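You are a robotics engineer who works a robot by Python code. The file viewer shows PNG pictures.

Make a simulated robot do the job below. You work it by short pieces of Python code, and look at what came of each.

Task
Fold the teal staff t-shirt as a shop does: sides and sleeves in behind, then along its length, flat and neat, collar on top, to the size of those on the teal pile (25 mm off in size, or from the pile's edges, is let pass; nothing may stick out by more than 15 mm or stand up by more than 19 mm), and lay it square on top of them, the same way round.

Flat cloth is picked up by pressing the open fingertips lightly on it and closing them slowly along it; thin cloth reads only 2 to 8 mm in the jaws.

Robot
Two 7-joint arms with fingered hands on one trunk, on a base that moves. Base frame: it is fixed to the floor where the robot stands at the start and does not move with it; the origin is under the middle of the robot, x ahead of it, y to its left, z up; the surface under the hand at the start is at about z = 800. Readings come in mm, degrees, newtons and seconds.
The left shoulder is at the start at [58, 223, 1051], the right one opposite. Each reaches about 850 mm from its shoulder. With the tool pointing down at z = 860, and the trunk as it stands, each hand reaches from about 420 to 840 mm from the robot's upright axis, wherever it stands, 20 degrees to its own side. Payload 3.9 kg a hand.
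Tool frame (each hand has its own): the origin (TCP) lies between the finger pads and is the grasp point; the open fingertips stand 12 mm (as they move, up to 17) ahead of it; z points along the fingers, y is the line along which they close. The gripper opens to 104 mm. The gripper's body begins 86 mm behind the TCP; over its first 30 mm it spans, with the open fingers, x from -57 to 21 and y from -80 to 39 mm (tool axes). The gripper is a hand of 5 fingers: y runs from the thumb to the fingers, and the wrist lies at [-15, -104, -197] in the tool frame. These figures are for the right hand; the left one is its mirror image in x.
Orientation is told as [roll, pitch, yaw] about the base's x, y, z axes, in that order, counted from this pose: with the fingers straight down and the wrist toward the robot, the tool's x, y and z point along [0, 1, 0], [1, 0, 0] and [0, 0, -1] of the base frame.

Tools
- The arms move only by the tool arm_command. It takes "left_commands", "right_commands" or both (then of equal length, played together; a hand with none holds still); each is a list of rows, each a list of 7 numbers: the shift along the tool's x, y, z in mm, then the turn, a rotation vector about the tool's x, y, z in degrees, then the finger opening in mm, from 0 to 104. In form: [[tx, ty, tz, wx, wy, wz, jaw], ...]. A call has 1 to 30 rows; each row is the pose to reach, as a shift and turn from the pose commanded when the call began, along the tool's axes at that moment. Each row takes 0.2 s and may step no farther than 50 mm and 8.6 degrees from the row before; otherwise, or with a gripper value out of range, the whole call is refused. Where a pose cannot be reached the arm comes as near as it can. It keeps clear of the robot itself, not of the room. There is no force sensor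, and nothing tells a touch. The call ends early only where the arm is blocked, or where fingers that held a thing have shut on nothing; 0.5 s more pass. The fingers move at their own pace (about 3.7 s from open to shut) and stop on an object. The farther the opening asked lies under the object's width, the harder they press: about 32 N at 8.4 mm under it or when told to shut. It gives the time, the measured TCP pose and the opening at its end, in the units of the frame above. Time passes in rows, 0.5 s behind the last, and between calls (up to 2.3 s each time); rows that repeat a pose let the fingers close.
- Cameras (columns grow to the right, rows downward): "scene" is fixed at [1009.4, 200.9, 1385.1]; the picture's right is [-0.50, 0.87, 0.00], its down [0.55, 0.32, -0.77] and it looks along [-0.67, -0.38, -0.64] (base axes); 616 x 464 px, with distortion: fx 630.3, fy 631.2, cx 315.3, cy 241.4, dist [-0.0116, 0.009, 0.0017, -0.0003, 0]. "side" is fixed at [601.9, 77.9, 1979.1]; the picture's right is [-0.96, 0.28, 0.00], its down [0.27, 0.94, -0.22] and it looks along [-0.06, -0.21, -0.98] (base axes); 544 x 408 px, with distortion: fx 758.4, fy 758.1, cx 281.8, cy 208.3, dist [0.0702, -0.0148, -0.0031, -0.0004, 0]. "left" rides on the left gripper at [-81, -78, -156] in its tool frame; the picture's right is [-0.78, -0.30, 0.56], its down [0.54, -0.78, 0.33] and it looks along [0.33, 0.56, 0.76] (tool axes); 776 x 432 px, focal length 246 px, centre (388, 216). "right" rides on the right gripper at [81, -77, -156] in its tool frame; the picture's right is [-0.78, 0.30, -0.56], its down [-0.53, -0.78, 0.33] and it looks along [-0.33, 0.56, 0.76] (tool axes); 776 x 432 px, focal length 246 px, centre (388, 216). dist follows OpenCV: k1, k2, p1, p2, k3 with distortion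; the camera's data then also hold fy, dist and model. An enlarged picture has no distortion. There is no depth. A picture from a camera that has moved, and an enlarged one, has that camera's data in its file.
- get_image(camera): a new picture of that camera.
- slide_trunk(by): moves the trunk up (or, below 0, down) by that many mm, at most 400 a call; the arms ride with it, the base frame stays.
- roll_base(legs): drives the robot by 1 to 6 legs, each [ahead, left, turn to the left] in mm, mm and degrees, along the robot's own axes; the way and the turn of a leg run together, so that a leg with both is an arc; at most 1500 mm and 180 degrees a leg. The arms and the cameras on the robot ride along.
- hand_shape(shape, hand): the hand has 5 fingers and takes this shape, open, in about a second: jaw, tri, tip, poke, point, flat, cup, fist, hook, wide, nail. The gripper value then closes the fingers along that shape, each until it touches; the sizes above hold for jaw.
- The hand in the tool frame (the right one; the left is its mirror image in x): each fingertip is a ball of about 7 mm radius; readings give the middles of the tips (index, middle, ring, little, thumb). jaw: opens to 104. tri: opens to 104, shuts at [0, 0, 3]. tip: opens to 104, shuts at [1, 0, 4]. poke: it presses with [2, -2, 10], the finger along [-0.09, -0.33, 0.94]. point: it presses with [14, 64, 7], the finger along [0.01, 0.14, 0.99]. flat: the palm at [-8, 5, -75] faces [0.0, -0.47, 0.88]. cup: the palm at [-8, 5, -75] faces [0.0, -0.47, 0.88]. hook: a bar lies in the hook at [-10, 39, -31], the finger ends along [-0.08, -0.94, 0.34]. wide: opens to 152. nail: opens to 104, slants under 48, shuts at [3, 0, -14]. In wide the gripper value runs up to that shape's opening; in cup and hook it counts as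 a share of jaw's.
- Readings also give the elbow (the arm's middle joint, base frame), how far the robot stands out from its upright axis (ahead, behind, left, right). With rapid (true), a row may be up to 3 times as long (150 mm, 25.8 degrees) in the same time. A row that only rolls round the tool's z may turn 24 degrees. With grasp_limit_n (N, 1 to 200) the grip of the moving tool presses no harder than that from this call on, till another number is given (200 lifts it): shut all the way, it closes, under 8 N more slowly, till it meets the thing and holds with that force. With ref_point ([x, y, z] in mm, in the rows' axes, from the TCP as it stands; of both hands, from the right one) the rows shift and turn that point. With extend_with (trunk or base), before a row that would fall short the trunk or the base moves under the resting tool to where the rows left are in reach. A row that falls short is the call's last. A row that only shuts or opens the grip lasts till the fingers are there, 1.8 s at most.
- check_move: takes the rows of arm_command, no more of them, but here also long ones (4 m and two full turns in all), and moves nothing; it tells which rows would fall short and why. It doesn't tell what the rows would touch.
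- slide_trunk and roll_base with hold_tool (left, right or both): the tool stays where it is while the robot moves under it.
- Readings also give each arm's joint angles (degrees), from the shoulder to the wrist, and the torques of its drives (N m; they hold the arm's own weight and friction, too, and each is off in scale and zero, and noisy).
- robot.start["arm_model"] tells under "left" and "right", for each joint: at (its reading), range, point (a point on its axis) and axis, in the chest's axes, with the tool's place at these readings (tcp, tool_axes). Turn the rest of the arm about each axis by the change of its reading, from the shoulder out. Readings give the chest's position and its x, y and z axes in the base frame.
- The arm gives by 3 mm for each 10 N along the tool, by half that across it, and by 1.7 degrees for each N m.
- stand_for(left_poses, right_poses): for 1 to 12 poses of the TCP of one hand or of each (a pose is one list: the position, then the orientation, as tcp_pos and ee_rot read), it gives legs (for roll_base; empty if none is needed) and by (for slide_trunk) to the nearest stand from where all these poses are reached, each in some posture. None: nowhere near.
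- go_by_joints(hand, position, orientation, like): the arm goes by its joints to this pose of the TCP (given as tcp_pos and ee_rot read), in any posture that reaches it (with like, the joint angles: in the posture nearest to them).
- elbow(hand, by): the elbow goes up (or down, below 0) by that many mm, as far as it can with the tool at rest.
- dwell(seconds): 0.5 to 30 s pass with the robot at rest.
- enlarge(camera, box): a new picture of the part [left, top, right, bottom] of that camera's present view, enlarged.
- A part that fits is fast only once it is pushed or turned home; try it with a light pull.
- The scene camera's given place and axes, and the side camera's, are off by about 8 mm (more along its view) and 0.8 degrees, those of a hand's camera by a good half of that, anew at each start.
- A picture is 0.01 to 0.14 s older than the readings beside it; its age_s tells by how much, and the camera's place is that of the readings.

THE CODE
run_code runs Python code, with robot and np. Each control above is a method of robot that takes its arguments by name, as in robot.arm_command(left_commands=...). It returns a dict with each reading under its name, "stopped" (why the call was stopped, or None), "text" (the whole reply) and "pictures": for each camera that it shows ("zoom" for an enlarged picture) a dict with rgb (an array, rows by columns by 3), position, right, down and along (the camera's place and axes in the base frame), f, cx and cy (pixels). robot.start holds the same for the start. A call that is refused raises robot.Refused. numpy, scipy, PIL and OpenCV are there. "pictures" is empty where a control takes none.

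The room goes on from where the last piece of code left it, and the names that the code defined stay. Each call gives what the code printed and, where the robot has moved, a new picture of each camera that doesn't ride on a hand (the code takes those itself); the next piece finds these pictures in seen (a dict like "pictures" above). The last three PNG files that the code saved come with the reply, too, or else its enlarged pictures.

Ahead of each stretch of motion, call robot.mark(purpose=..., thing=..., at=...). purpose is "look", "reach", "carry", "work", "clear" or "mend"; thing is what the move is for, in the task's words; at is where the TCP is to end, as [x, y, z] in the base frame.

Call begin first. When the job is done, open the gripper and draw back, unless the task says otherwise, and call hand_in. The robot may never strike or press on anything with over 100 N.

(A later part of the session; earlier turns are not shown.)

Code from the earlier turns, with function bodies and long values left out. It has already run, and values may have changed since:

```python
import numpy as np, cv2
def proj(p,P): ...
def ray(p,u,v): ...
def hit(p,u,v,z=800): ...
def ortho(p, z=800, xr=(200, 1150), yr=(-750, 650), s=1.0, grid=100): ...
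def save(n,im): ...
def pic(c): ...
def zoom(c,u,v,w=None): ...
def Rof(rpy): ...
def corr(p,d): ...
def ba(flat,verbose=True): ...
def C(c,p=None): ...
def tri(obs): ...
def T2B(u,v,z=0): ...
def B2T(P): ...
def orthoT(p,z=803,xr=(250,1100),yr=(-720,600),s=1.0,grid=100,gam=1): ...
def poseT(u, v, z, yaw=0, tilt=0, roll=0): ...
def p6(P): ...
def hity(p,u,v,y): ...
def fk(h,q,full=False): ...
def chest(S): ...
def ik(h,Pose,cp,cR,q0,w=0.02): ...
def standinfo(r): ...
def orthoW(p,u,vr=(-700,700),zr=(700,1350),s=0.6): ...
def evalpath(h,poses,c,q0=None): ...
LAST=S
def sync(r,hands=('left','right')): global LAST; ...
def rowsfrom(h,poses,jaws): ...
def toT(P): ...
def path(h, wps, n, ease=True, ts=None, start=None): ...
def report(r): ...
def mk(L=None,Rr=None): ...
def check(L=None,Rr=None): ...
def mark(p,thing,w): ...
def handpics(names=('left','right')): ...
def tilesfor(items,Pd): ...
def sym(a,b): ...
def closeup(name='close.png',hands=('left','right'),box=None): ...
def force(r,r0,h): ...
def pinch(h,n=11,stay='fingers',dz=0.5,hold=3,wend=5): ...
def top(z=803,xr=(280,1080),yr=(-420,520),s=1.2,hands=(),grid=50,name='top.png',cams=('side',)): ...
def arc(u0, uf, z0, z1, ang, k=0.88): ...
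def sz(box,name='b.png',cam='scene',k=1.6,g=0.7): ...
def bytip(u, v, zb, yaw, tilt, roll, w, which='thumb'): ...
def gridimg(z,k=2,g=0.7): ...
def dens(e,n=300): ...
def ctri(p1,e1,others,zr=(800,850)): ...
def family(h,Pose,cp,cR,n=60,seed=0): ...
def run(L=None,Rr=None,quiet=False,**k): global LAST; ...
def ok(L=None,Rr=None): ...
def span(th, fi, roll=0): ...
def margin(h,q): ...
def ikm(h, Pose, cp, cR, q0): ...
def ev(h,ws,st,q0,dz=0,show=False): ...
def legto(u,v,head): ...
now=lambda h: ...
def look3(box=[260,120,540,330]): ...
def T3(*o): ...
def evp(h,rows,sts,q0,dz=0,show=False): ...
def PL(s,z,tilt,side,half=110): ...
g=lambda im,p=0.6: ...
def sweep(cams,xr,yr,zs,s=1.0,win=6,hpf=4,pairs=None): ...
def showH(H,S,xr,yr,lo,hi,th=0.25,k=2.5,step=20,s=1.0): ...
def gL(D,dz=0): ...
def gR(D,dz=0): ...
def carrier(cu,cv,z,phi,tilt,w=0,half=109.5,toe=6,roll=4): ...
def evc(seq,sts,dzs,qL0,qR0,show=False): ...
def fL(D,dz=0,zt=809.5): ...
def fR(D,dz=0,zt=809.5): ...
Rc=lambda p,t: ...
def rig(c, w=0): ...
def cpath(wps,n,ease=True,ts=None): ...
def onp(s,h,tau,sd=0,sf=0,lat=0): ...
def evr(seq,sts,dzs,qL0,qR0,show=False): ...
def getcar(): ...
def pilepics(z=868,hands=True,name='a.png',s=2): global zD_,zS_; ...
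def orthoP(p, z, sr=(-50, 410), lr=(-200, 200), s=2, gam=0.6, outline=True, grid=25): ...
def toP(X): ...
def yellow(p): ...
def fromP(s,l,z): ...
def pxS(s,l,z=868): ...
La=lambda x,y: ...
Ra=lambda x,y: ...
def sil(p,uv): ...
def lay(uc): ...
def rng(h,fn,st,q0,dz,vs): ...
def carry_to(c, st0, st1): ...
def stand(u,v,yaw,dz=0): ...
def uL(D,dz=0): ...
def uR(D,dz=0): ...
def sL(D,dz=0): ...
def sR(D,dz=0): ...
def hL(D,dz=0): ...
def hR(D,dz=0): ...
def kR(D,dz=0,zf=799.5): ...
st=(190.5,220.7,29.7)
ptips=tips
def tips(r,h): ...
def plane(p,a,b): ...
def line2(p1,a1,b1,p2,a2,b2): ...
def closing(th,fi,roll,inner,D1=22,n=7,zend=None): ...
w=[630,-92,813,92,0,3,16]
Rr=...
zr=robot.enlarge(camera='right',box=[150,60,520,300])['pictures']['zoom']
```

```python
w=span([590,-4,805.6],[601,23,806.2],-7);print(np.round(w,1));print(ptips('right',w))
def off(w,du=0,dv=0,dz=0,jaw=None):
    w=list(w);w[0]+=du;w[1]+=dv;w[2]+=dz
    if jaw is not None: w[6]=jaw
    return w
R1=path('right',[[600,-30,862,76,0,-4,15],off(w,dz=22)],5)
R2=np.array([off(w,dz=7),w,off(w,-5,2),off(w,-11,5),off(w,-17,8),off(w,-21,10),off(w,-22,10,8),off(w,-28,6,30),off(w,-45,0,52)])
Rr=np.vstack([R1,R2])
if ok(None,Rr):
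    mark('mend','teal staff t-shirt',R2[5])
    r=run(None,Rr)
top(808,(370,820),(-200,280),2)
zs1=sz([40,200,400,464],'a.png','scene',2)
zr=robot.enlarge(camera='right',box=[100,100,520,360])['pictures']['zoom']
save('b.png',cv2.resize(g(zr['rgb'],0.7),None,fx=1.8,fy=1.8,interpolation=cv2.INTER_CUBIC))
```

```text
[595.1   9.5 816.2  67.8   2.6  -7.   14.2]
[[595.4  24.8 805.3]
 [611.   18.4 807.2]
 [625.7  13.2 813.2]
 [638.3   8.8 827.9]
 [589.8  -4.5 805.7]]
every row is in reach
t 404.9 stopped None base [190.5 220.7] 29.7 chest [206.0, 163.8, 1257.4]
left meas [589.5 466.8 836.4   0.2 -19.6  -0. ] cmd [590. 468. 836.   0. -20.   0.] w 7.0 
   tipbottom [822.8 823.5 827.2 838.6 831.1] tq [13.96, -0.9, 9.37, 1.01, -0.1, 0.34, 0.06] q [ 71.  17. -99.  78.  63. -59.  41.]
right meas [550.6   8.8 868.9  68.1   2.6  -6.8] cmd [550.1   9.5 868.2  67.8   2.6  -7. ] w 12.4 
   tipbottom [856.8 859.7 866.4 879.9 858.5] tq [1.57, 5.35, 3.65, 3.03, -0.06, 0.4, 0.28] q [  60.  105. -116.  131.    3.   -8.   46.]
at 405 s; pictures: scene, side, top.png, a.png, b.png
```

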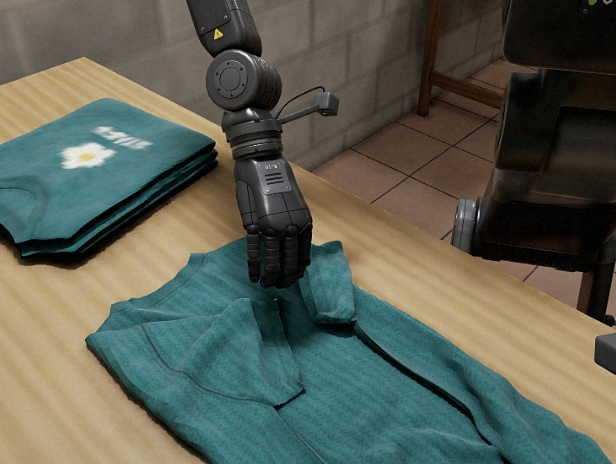

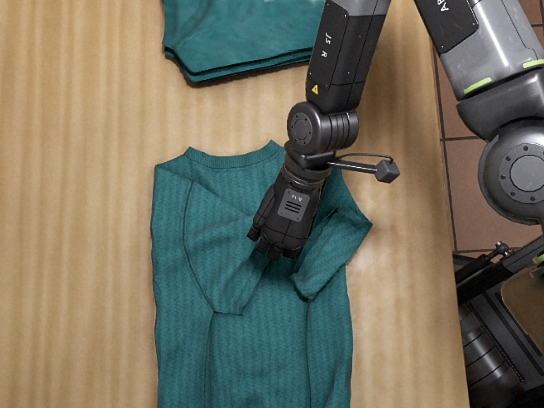

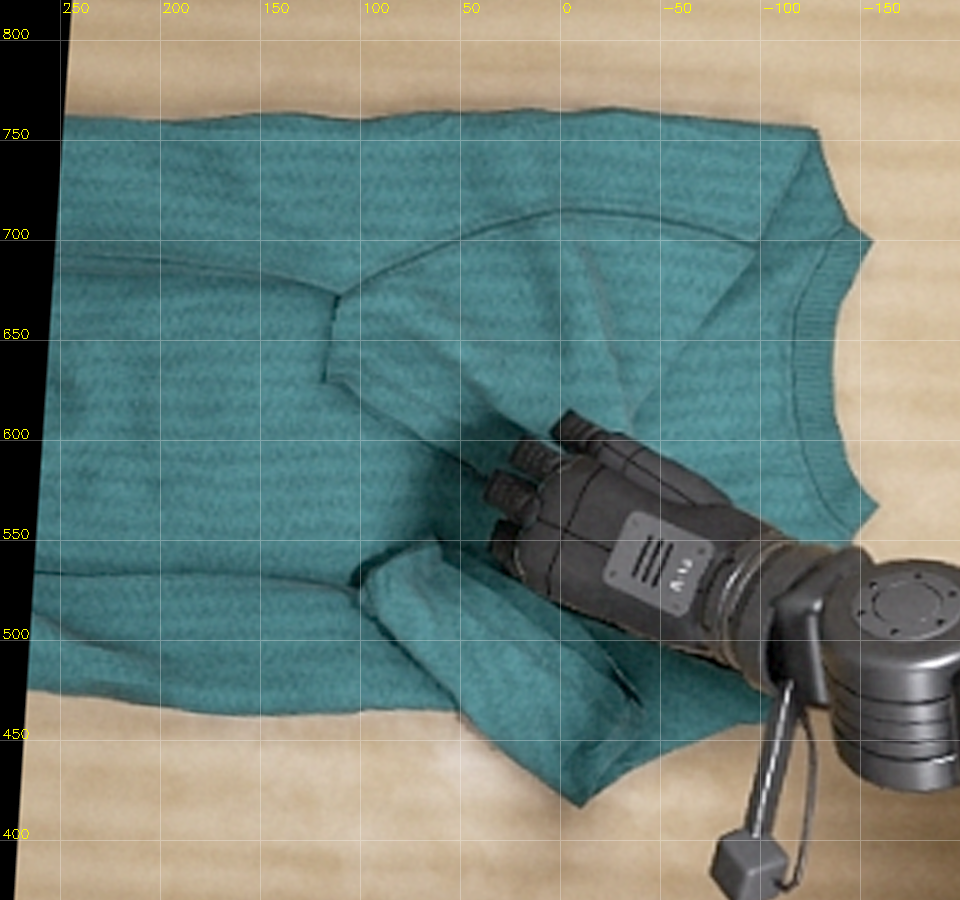

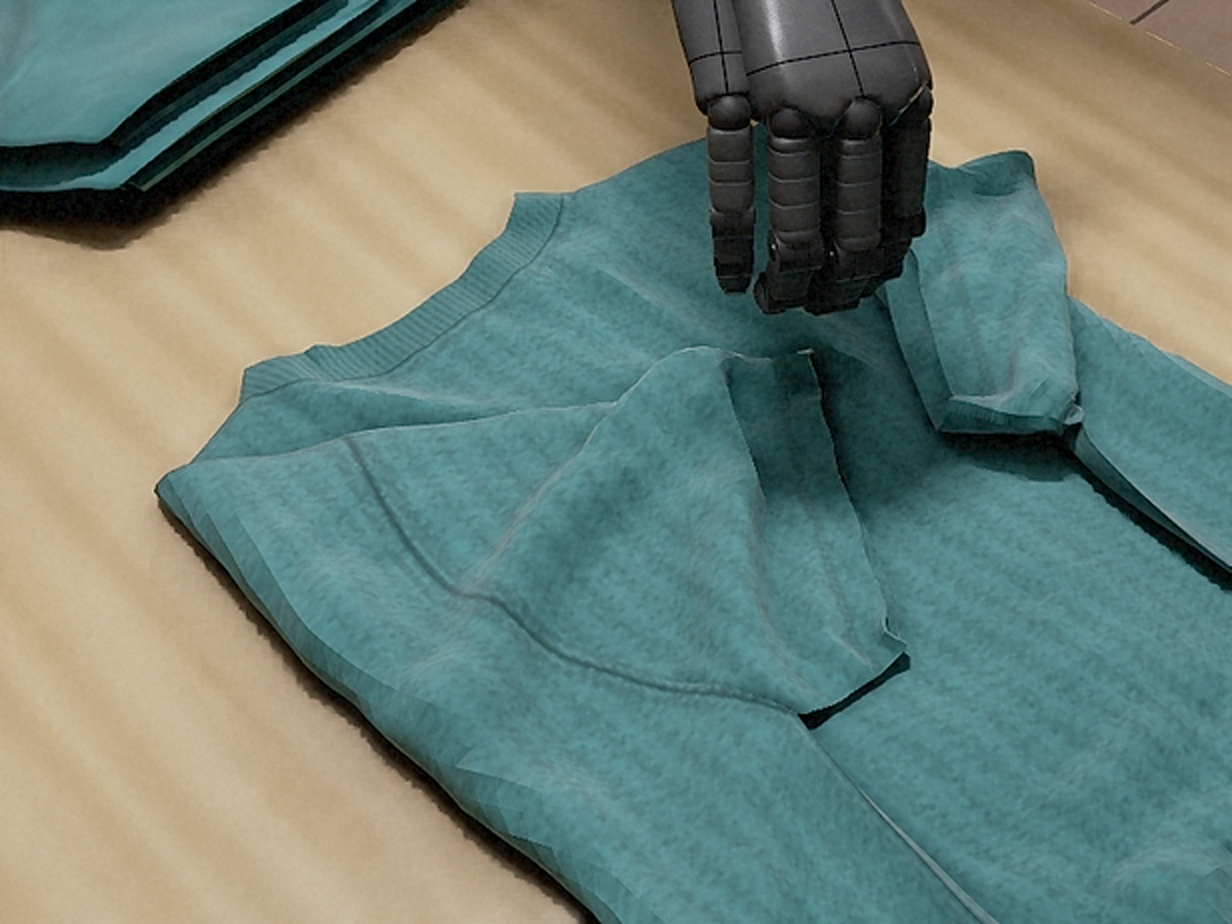

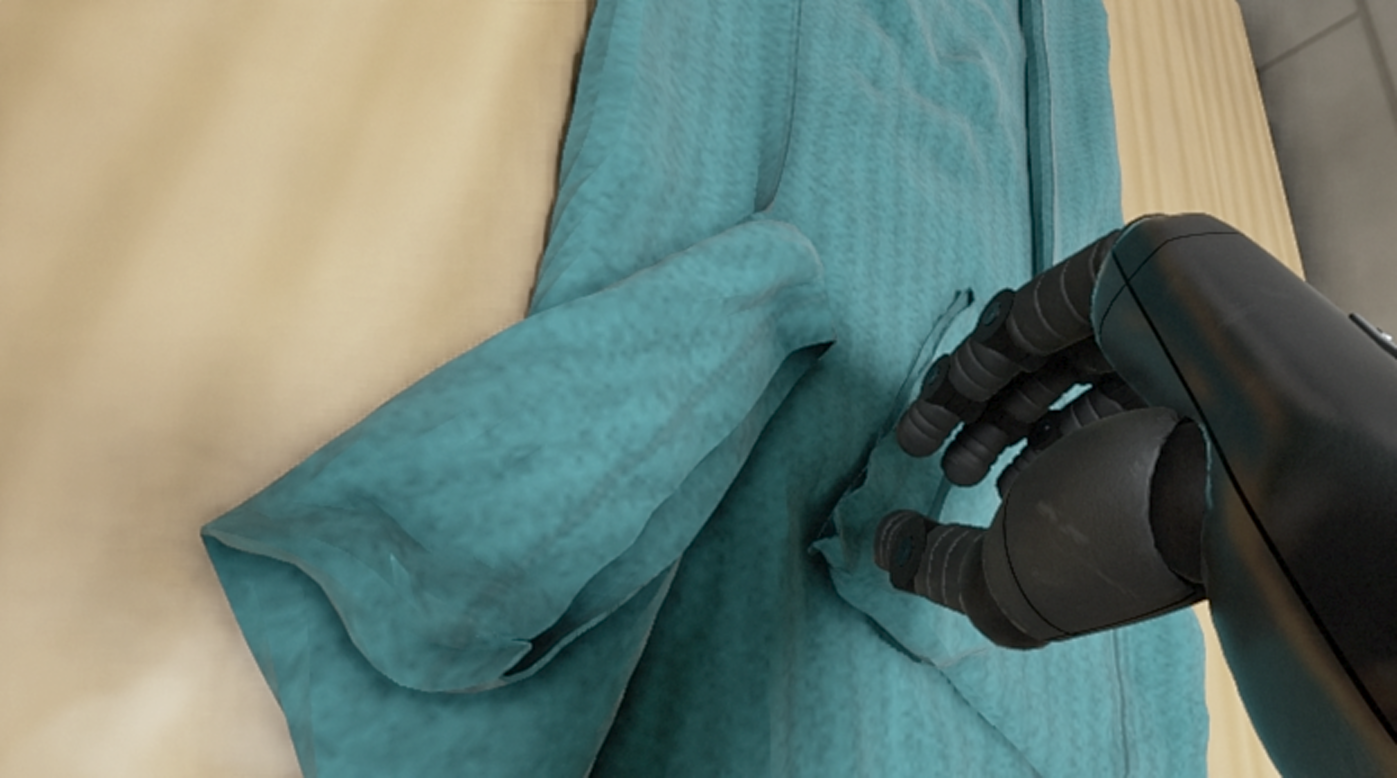

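```python
Zr=C('right',zr);zs2=sz([270,180,390,310],'a.png','side',2.2);B=C('side',zs2)
zr2=robot.enlarge(camera='right',box=[130,250,330,370])['pictures']['zoom'];Zr2=C('right',zr2)
save('b.png',cv2.resize(g(zr2['rgb'],0.7),None,fx=1.6,fy=1.6,interpolation=cv2.INTER_CUBIC))
print('Zcorner',T3((C('scene',zs1),(1028,155),2),(Zr,(203,531),1.8)))
```

```text
Zcorner (array([416., -10., 818.]), np.float64(1.0))
at 405 s; pictures: a.png, b.png
```

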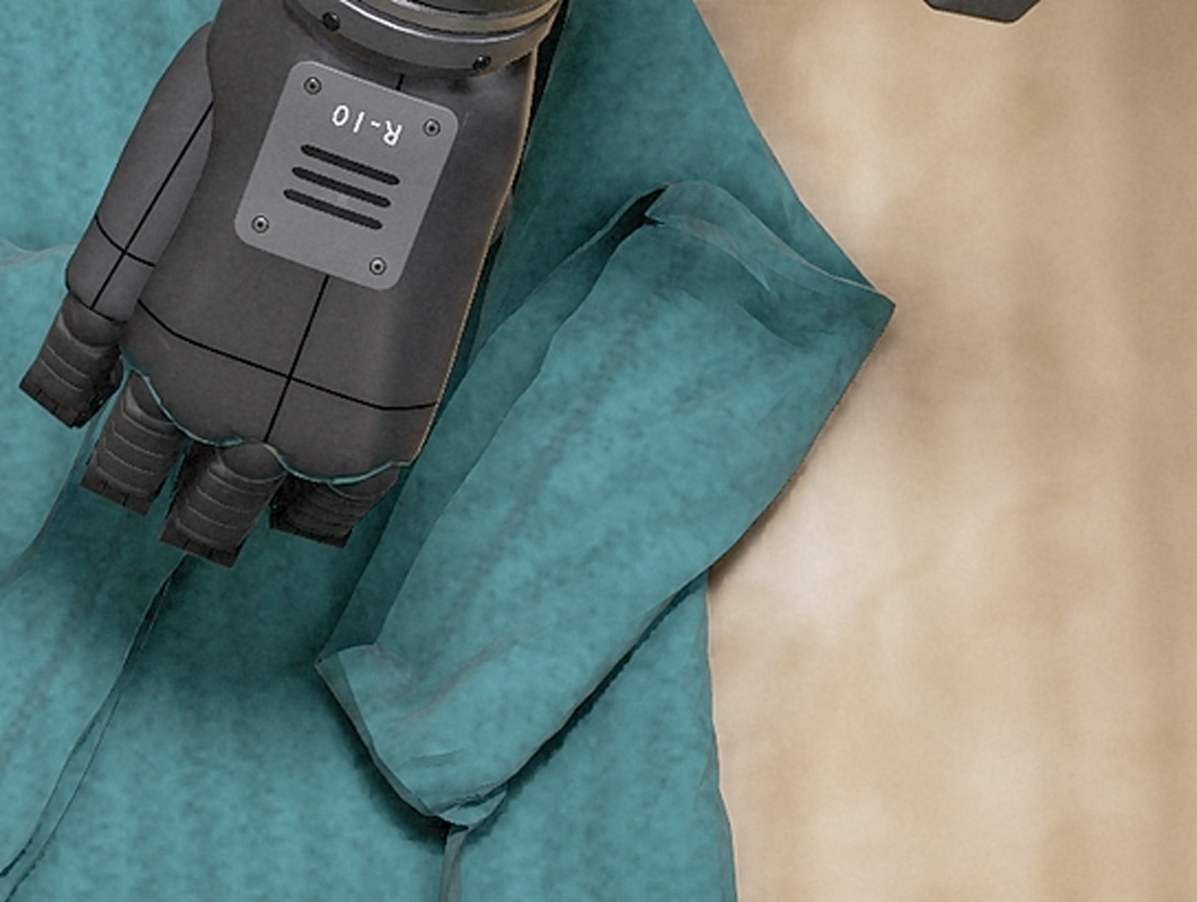

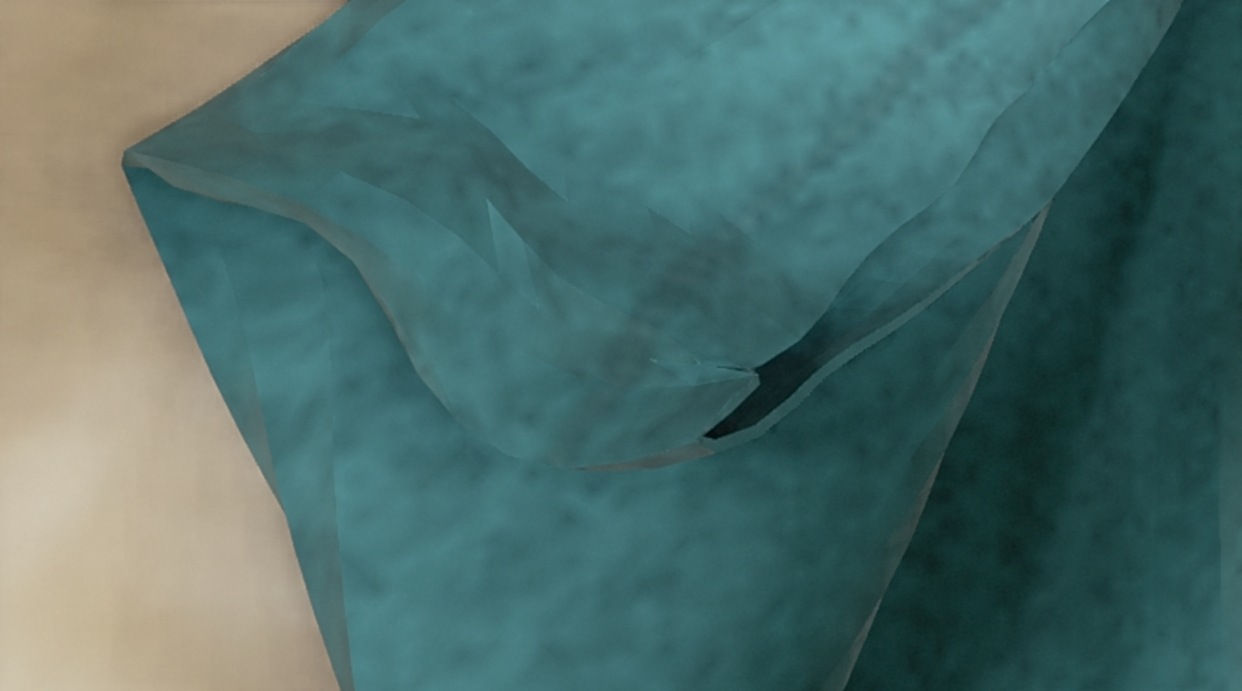

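```python
for nm,a,b in [('seam end',(645,215),(758,375)),('hole',(666,187),(702,437)),('bulge',(715,185),(520,458)),('zc',(895,303),(123,157)),('mid',(800,262),(350,255))]:
    print(nm,T3((B,a,2.2),(Zr2,b,1.6)))
xr,yr=(410,540),(-110,80)
H,Sx=sweep([B,Zr,Zr2],xr,yr,list(range(798,850)),s=1.5,win=5)
save('h.png',showH(H,Sx,xr,yr,800,845,0.2,3,10,1.5))
```

```text
seam end (array([472., -29., 832.]), np.float64(0.7))
hole (array([467., -35., 834.]), np.float64(0.5))
bulge (array([455., -37., 819.]), np.float64(3.1))
zc (array([416.,  -9., 813.]), np.float64(1.4))
mid (array([436., -18., 819.]), np.float64(7.0))
at 405 s; pictures: h.png
```

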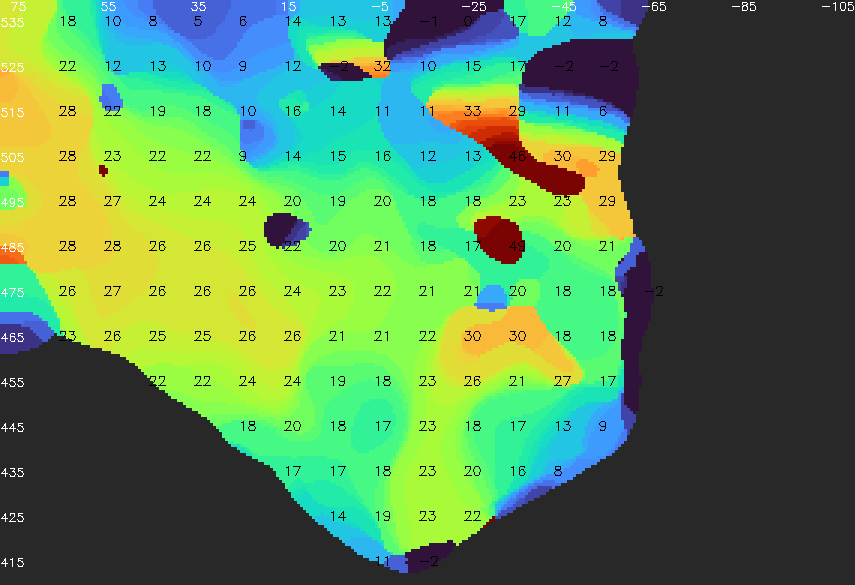

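```python
th,fi=[444,-50,813],[464,-6,812]
w0=span(th,fi,-4);print(np.round(w0,1))
R1=path('right',[[490,-12,872,67,1,-5,28],off(w0,dz=28)],5)
cl=[off(w0,dz=10),w0]+[off(w0,jaw=j) for j in(28,23,18,13,8,0,0,0)]
Rr=np.vstack([R1,cl])
if ok(None,Rr):
    mark('reach','teal staff t-shirt',w0)
    r=run(None,Rr)
closeup('close.png',('right',),[280,170,480,330])
sz([240,190,400,340],'a.png','scene',1.6)
```

```text
[453.8 -27.9 822.8  65.6  -0.4  -4.   33.3]
every row is in reach
t 410.8 stopped None base [190.5 220.7] 29.7 chest [205.5, 163.9, 1258.3]
left meas [589.2 466.7 836.6   0.2 -19.6  -0. ] cmd [590. 468. 836.   0. -20.   0.] w 7.0 
   tipbottom [823.  823.7 827.4 838.8 831.3] tq [14.0, -0.33, 8.94, 0.72, -0.09, 0.31, 0.05] q [ 71.  17. -99.  78.  63. -59.  41.]
right meas [453.7 -29.4 823.8  65.7  -0.5  -4. ] cmd [453.8 -27.9 822.8  65.6  -0.4  -4. ] w 9.9 
   tipbottom [813.2 814.9 817.9 831.7 817. ] tq [1.28, 9.92, 1.09, 3.71, -0.25, -0.41, 0.22] q [  29.  100. -113.  131.  -68.  -26.  111.]
at 411 s; pictures: scene, side, close.png, a.png
```

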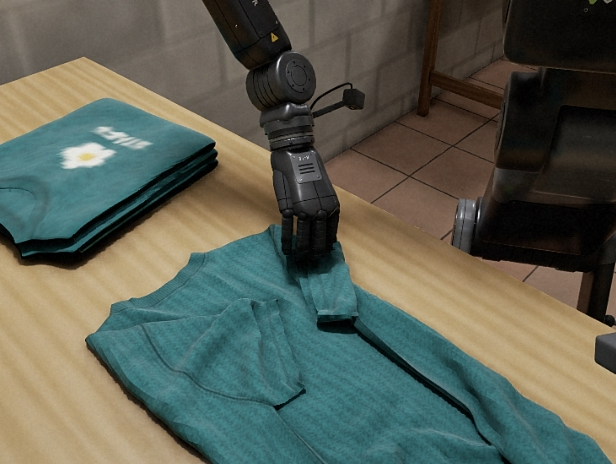

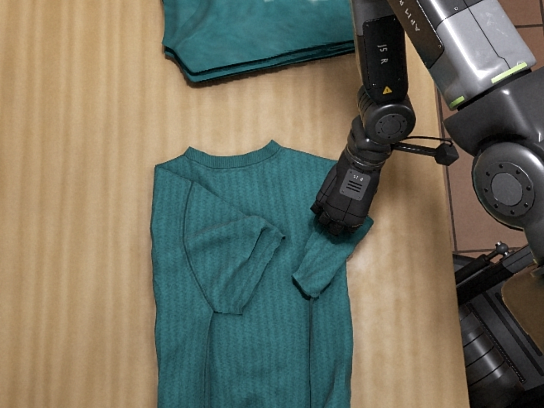

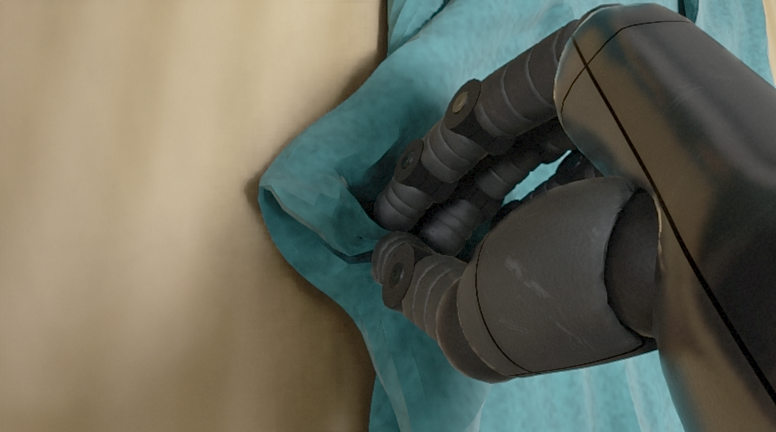

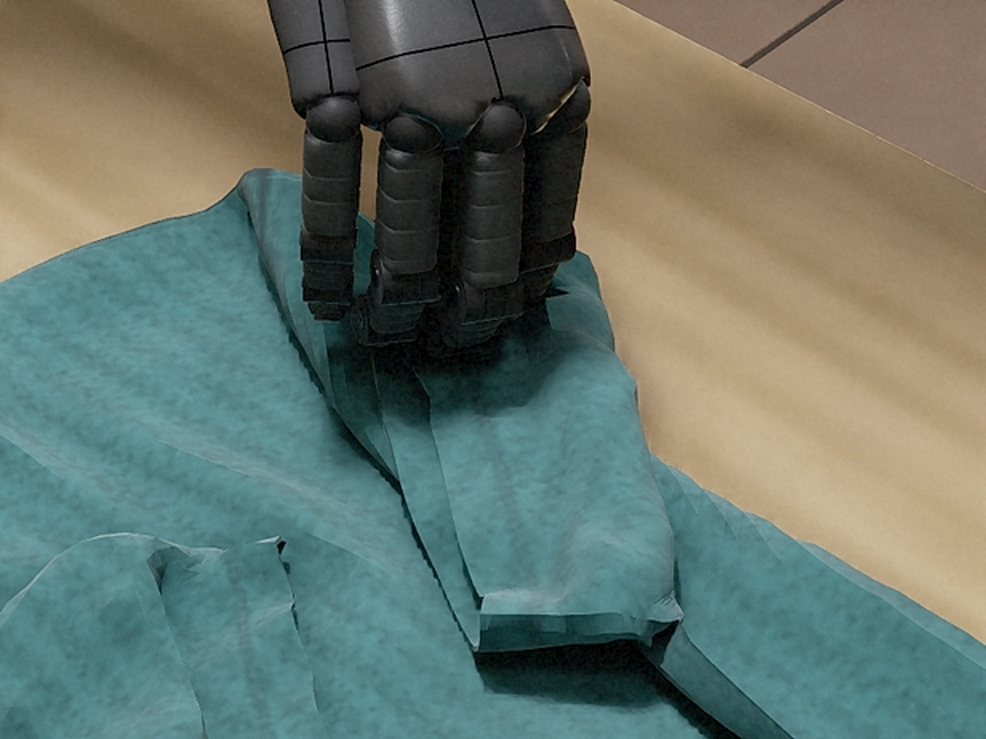

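```python
full=path('right',[[468,-29,862,70,0,-4,0],[530,-31,902,86,0,-3,0],[605,-26,905,102,0,-2,0],[655,-18,868,112,0,0,0],[680,-12,836,117,0,0,0]],18)
print(evp('right',full[::2],[st]*9,LAST['right_joint angles'],200,True))
print(ok(None,full))
Rr=full[:11]
print(Rr[-1].round(1))
```

```text
[457. -28. 835.  67.  -0.  -4.] [  30.  103. -112.  132.  -70.  -23.  112.] elbow [ 442. -265. 1300.] wrist [432. -95. 989.]
    [468. -29. 862.  70.  -0.  -4.] [  32.  109. -109.  134.  -76.  -15.  118.] elbow [ 423. -267. 1328.] wrist [ 447.  -97. 1015.]
    [490. -30. 884.  76.   0.  -4.] [  16.  112.  -89.  133. -103.  -13.  147.] elbow [ 440. -251. 1360.] wrist [ 477. -100. 1038.]
    [522. -31. 901.  84.   0.  -3.] [ -35.  127.  -51.  129. -105.  -35.  159.] elbow [ 546. -146. 1400.] wrist [ 521. -103. 1055.]
    [559. -30. 904.  92.   0.  -3.] [ -45.  135.  -43.  121. -113.  -43.  169.] elbow [ 576.  -95. 1402.] wrist [ 569. -101. 1058.]
    [597. -27. 905. 100.   0.  -2.] [ -58.  146.  -41.  113. -111.  -57.  171.] elbow [ 608.  -21. 1385.] wrist [ 616.  -96. 1058.]
    [630. -23. 893. 107.   0.  -1.] [ -62.  146.  -37.  106. -114.  -58.  171.] elbow [ 616.  -16. 1367.] wrist [ 646.  -93. 1044.]
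    [656. -18. 867. 112.   0.   0.] [ -65.  146.  -33.  101. -117.  -55.  171.] elbow [ 621.  -11. 1354.] wrist [ 667.  -80. 1028.]
    [674. -14. 845. 116.   0.   0.] [ -65.  142.  -27.   98. -121.  -49.  171.] elbow [ 619.  -32. 1347.] wrist [ 676.  -73. 1014.]
0/J4:12 0/J4:10 0/J4:11 0/J7:13 0/J7:3 3/J2:1 16/J2:1 27/J1:1 39/J7:1
every row is in reach
True
[597.1 -26.8 905.  100.4   0.   -2.2   0. ]
at 411 s; pictures: scene, side
```

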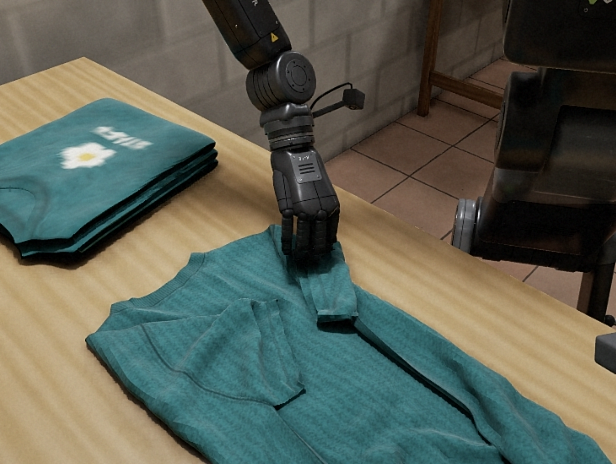

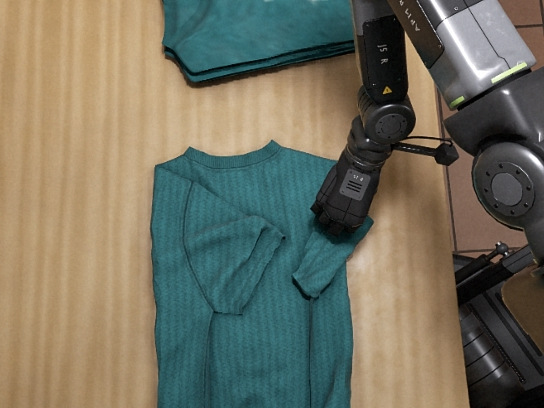

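```python
mark('work','teal staff t-shirt',full[-1])
r=run(None,full[:12])
zs1=sz([100,180,460,464],'a.png','scene',2)
hp=handpics(('right',))
top(808,(370,820),(-200,280),2)
```

```text
t 415.5 stopped None base [190.5 220.7] 29.7 chest [206.0, 163.8, 1256.8]
left meas [589.4 467.  836.5   0.2 -19.6  -0. ] cmd [590. 468. 836.   0. -20.   0.] w 7.0 
   tipbottom [822.9 823.6 827.3 838.7 831.2] tq [13.83, -1.04, 9.24, 0.74, -0.1, 0.35, 0.04] q [ 71.  17. -99.  79.  63. -59.  41.]
right meas [614.  -26.9 903.  104.    0.1  -1.7] cmd [614.1 -25.  903.2 103.9  -0.   -1.7] w 7.2 
   tipbottom [891.8 893.9 896.3 910.  894.5] tq [4.31, 5.17, 5.5, 1.56, 0.52, 0.02, 0.25] q [  68.  100. -102.  108.  -51.   48.   86.]
at 416 s; pictures: scene, side, a.png, right.png, top.png
```

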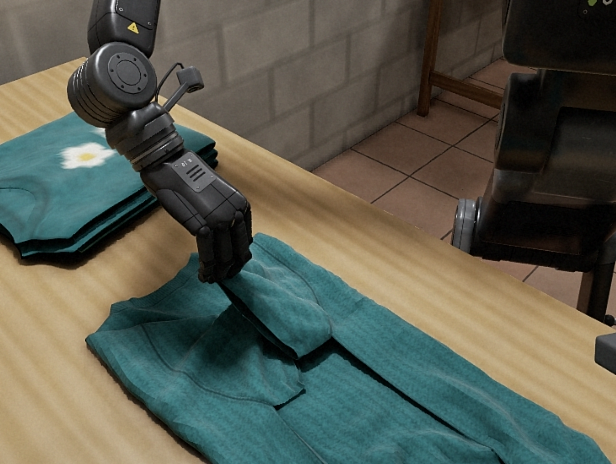

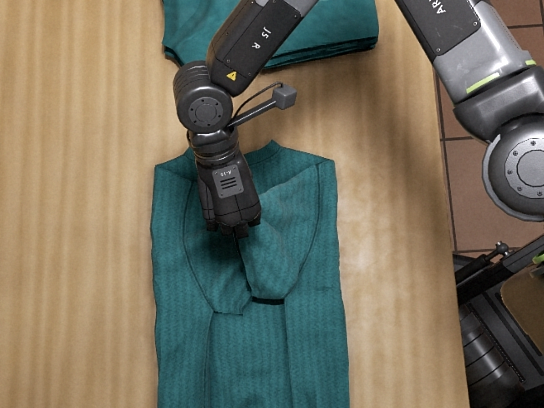

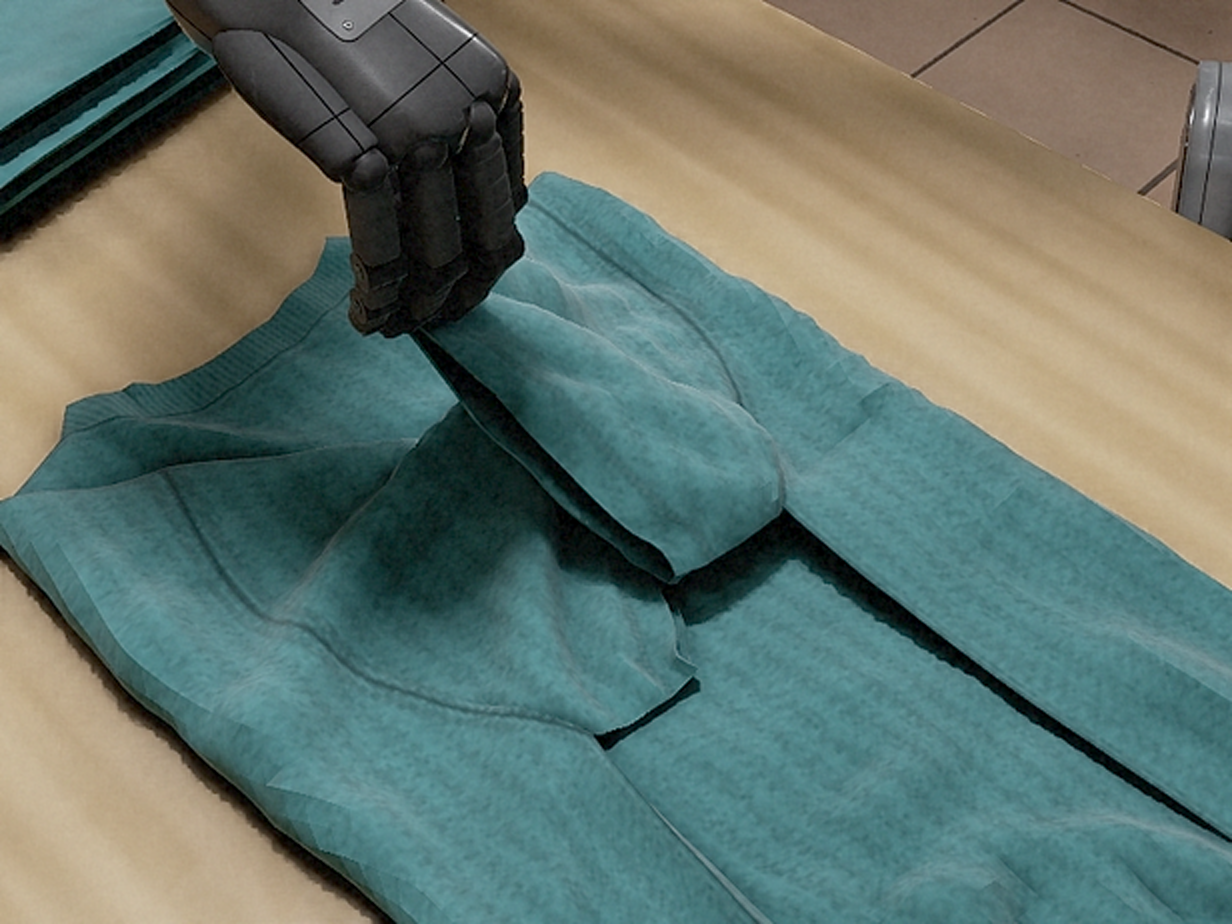

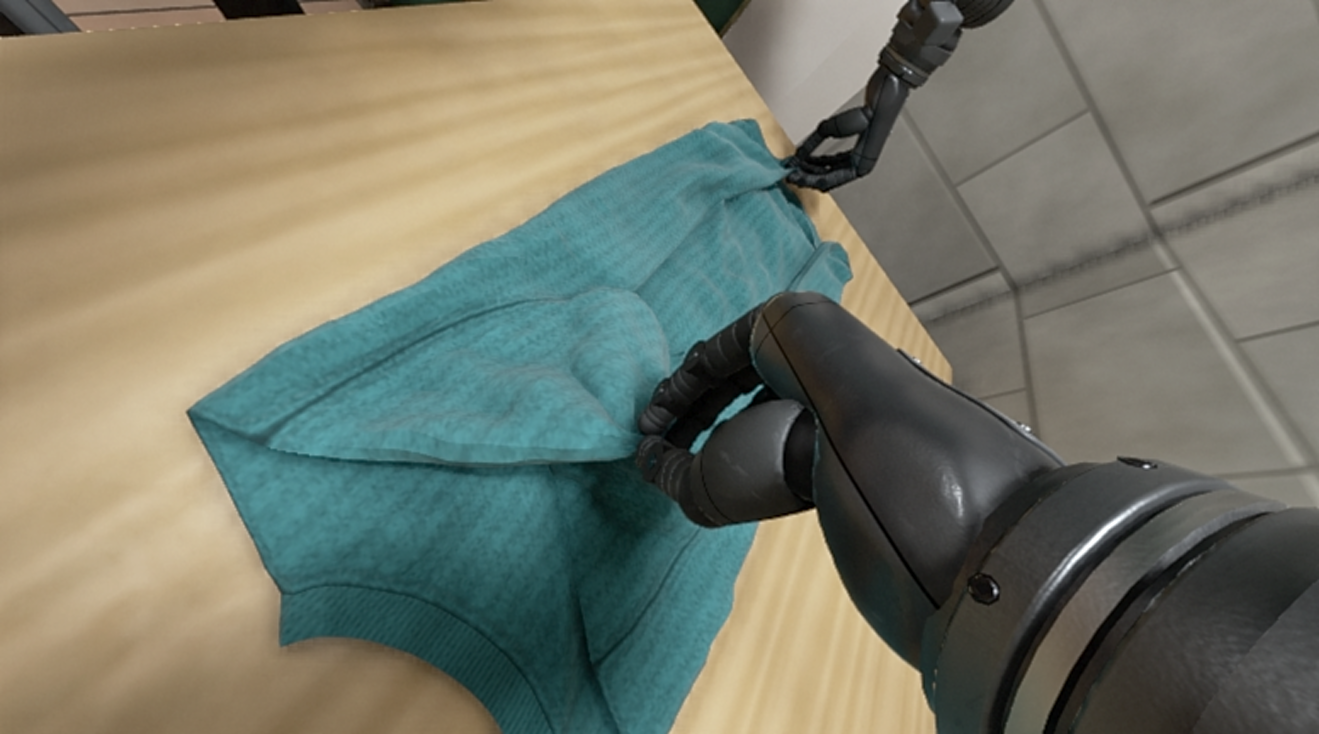

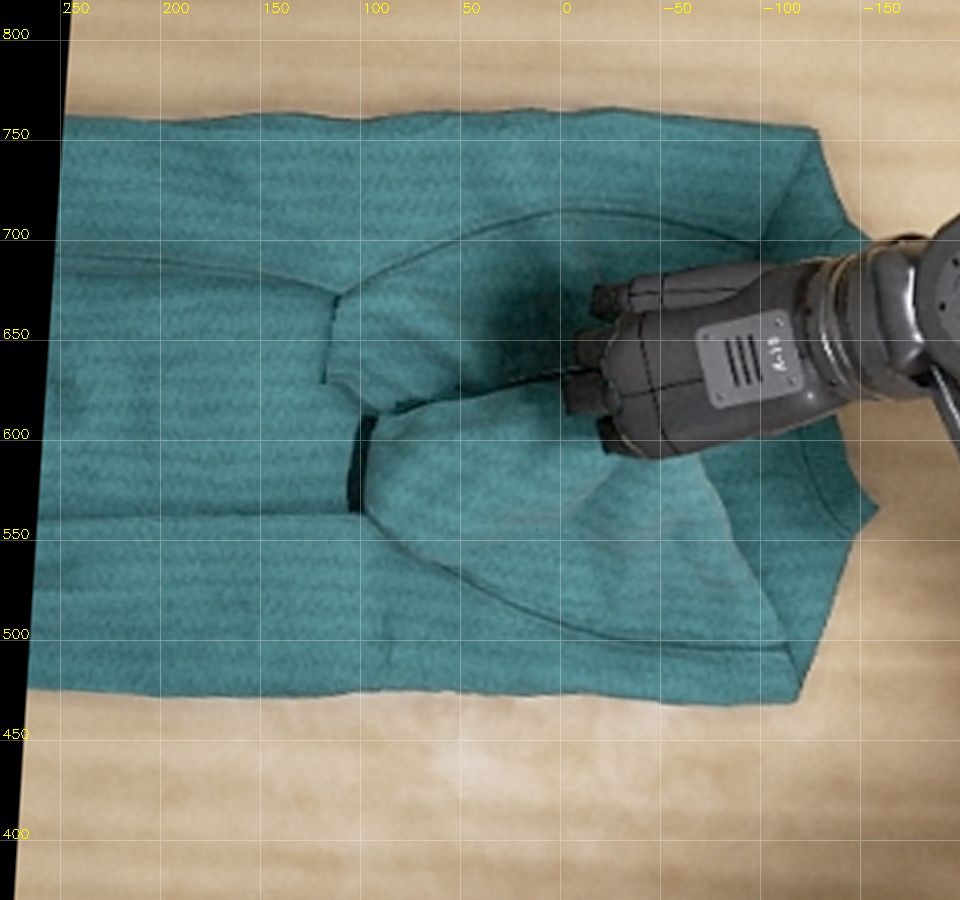

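```python
Rr=path('right',[[648,-22,885,111,0,0,0],[674,-18,846,116,0,0,0]],6)
if ok(None,Rr): r=run(None,Rr)
zs1=sz([100,180,460,464],'a.png','scene',2)
hp=handpics(('left',))
top(808,(370,820),(-200,280),2)
```

```text
every row is in reach
t 417.8 stopped None base [190.5 220.7] 29.7 chest [206.5, 164.0, 1256.8]
left meas [589.8 467.2 836.3   0.2 -19.6  -0. ] cmd [590. 468. 836.   0. -20.   0.] w 7.0 
   tipbottom [822.7 823.4 827.1 838.5 831. ] tq [13.93, -0.76, 9.35, 0.75, -0.07, 0.33, 0.07] q [ 71.  17. -99.  79.  63. -59.  41.]
right meas [674.  -18.9 846.2 116.2  -0.    0.1] cmd [674. -18. 846. 116.  -0.   0.] w 7.2 
   tipbottom [835.1 835.8 838.6 851.8 837.7] tq [8.79, 6.06, 5.4, 0.91, 0.5, 0.24, 0.27] q [  65.   82. -102.   84.  -45.   58.   70.]
at 418 s; pictures: scene, side, a.png, left.png, top.png
```

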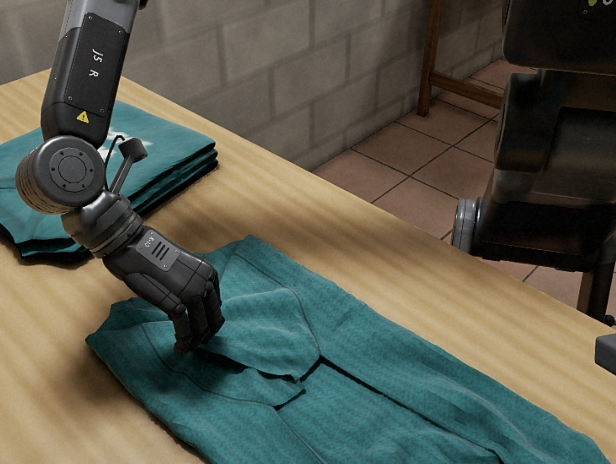

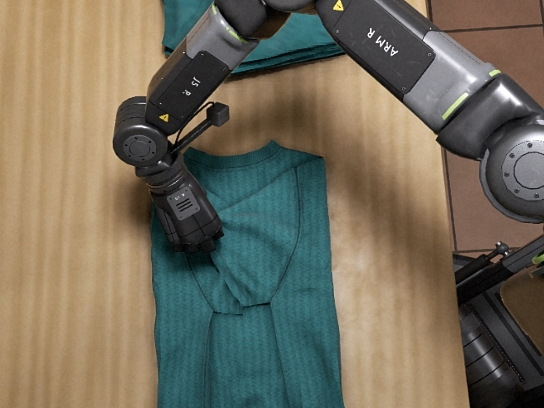

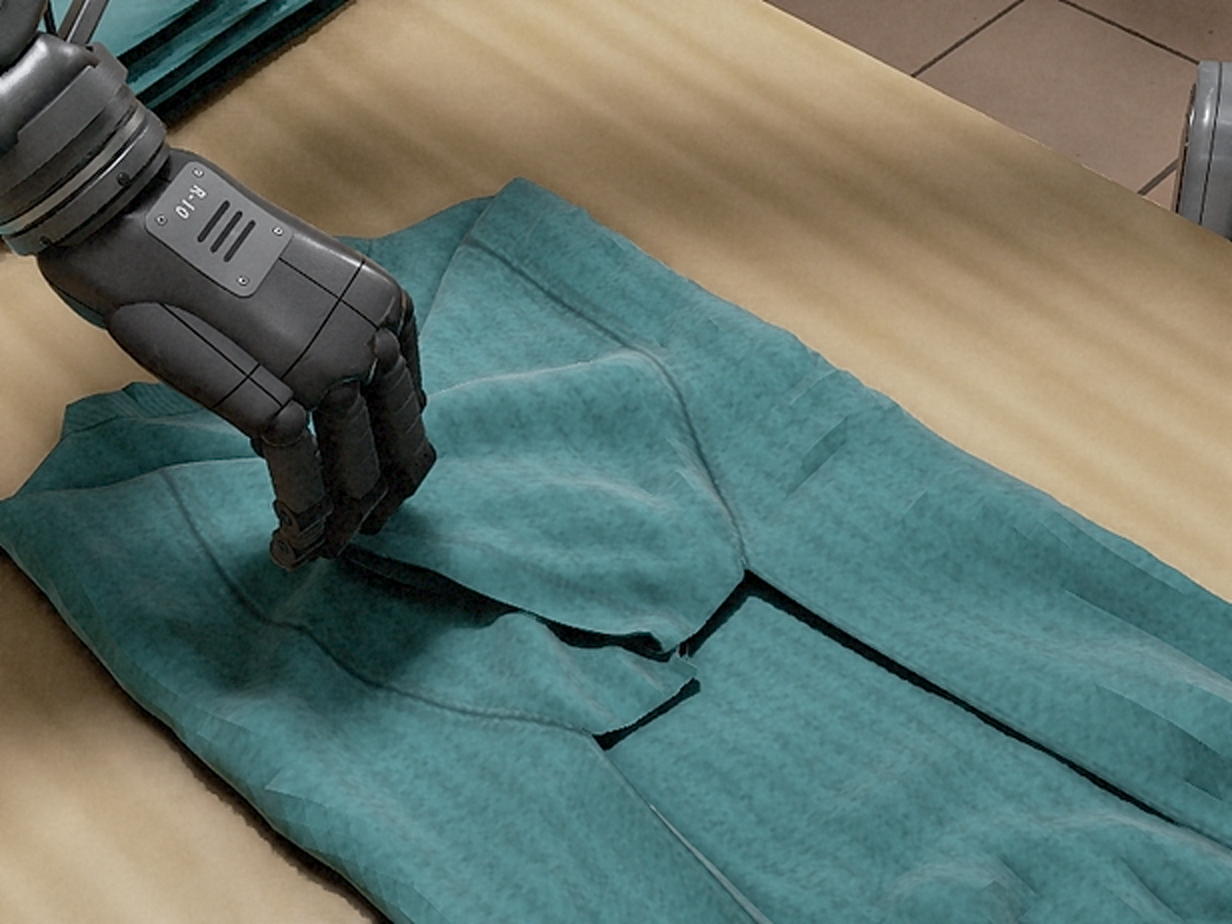

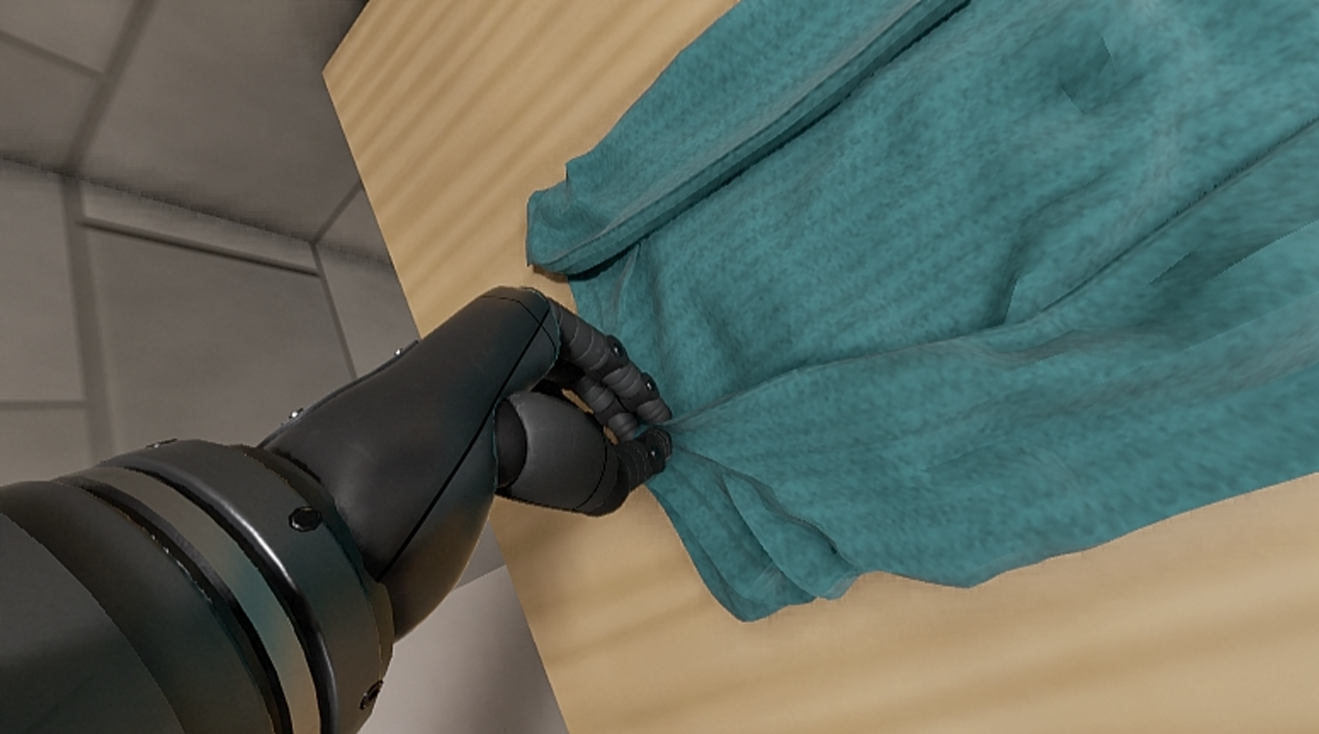

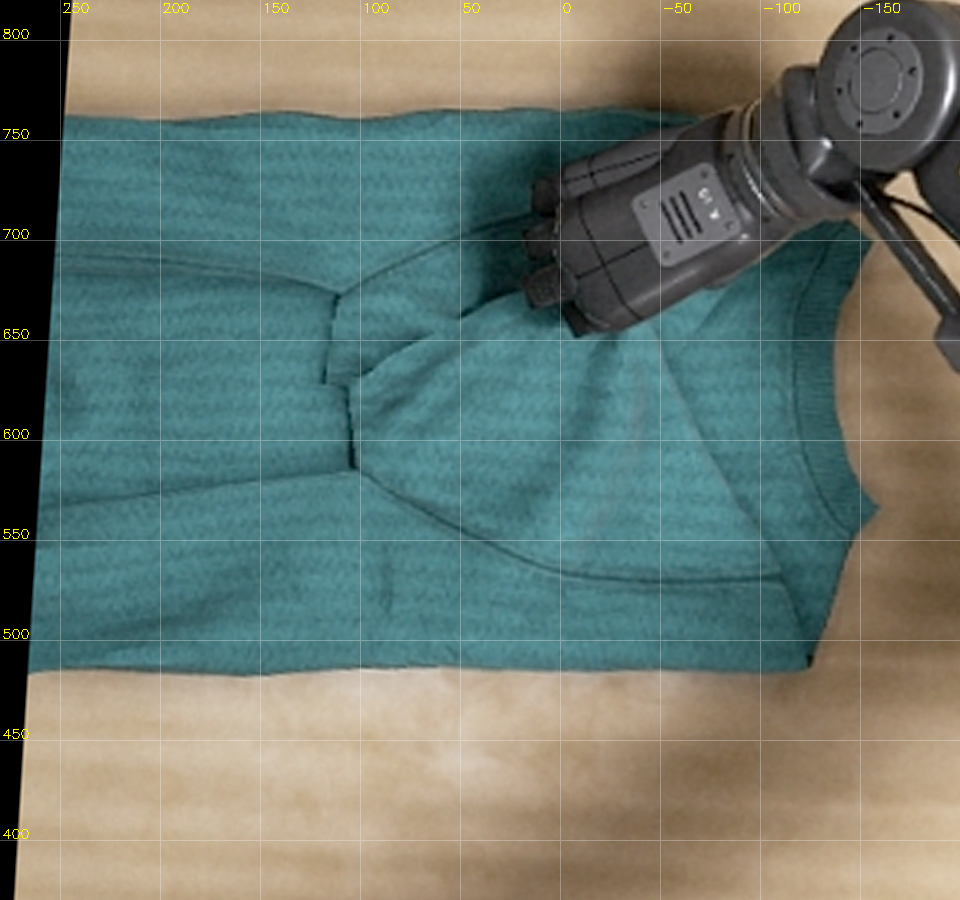

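```python
Rr=np.array([[670,-20,862,116,0,0,0],[668,-21,876,116,0,0,0],[676,-21,872,116,0,0,0],[683,-19,856,116,0,0,0],[687,-17,842,116,0,0,0],[688,-15,834,116,0,0,0]],float)
L=np.array([[592,469,842,0,-20,0,0],[595,472,846,0,-20,0,0],[599,473,844,0,-20,0,0],[602,473,838,0,-20,0,0],[603,472,832,0,-20,0,0],[603,471,829,0,-20,0,0]],float)
if ok(L,Rr): r=run(L,Rr)
zs1=sz([100,180,460,464],'a.png','scene',2)
pl=C('left');save('o.png',orthoT(pl,808,(400,800),(150,560),2,50,0.7))
top(808,(370,820),(-200,280),2)
```

```text
every row is in reach
t 419.5 stopped None base [190.5 220.7] 29.7 chest [206.6, 164.0, 1257.2]
left meas [602.7 470.  829.4   0.2 -19.6  -0. ] cmd [603. 471. 829.   0. -20.   0.] w 7.0 
   tipbottom [815.8 816.5 820.2 831.6 824.1] tq [14.06, -0.45, 9.22, 0.38, -0.05, 0.51, 0.0] q [ 71.  15. -98.  74.  64. -58.  38.]
right meas [687.9 -15.9 833.8 116.2   0.1   0.2] cmd [688. -15. 834. 116.  -0.   0.] w 7.2 
   tipbottom [823.8 823.4 826.1 839.4 825.3] tq [9.38, 5.5, 5.1, 0.76, 0.48, 0.1, 0.28] q [  67.   78. -106.   79.  -42.   58.   67.]
at 420 s; pictures: scene, side, a.png, o.png, top.png
```

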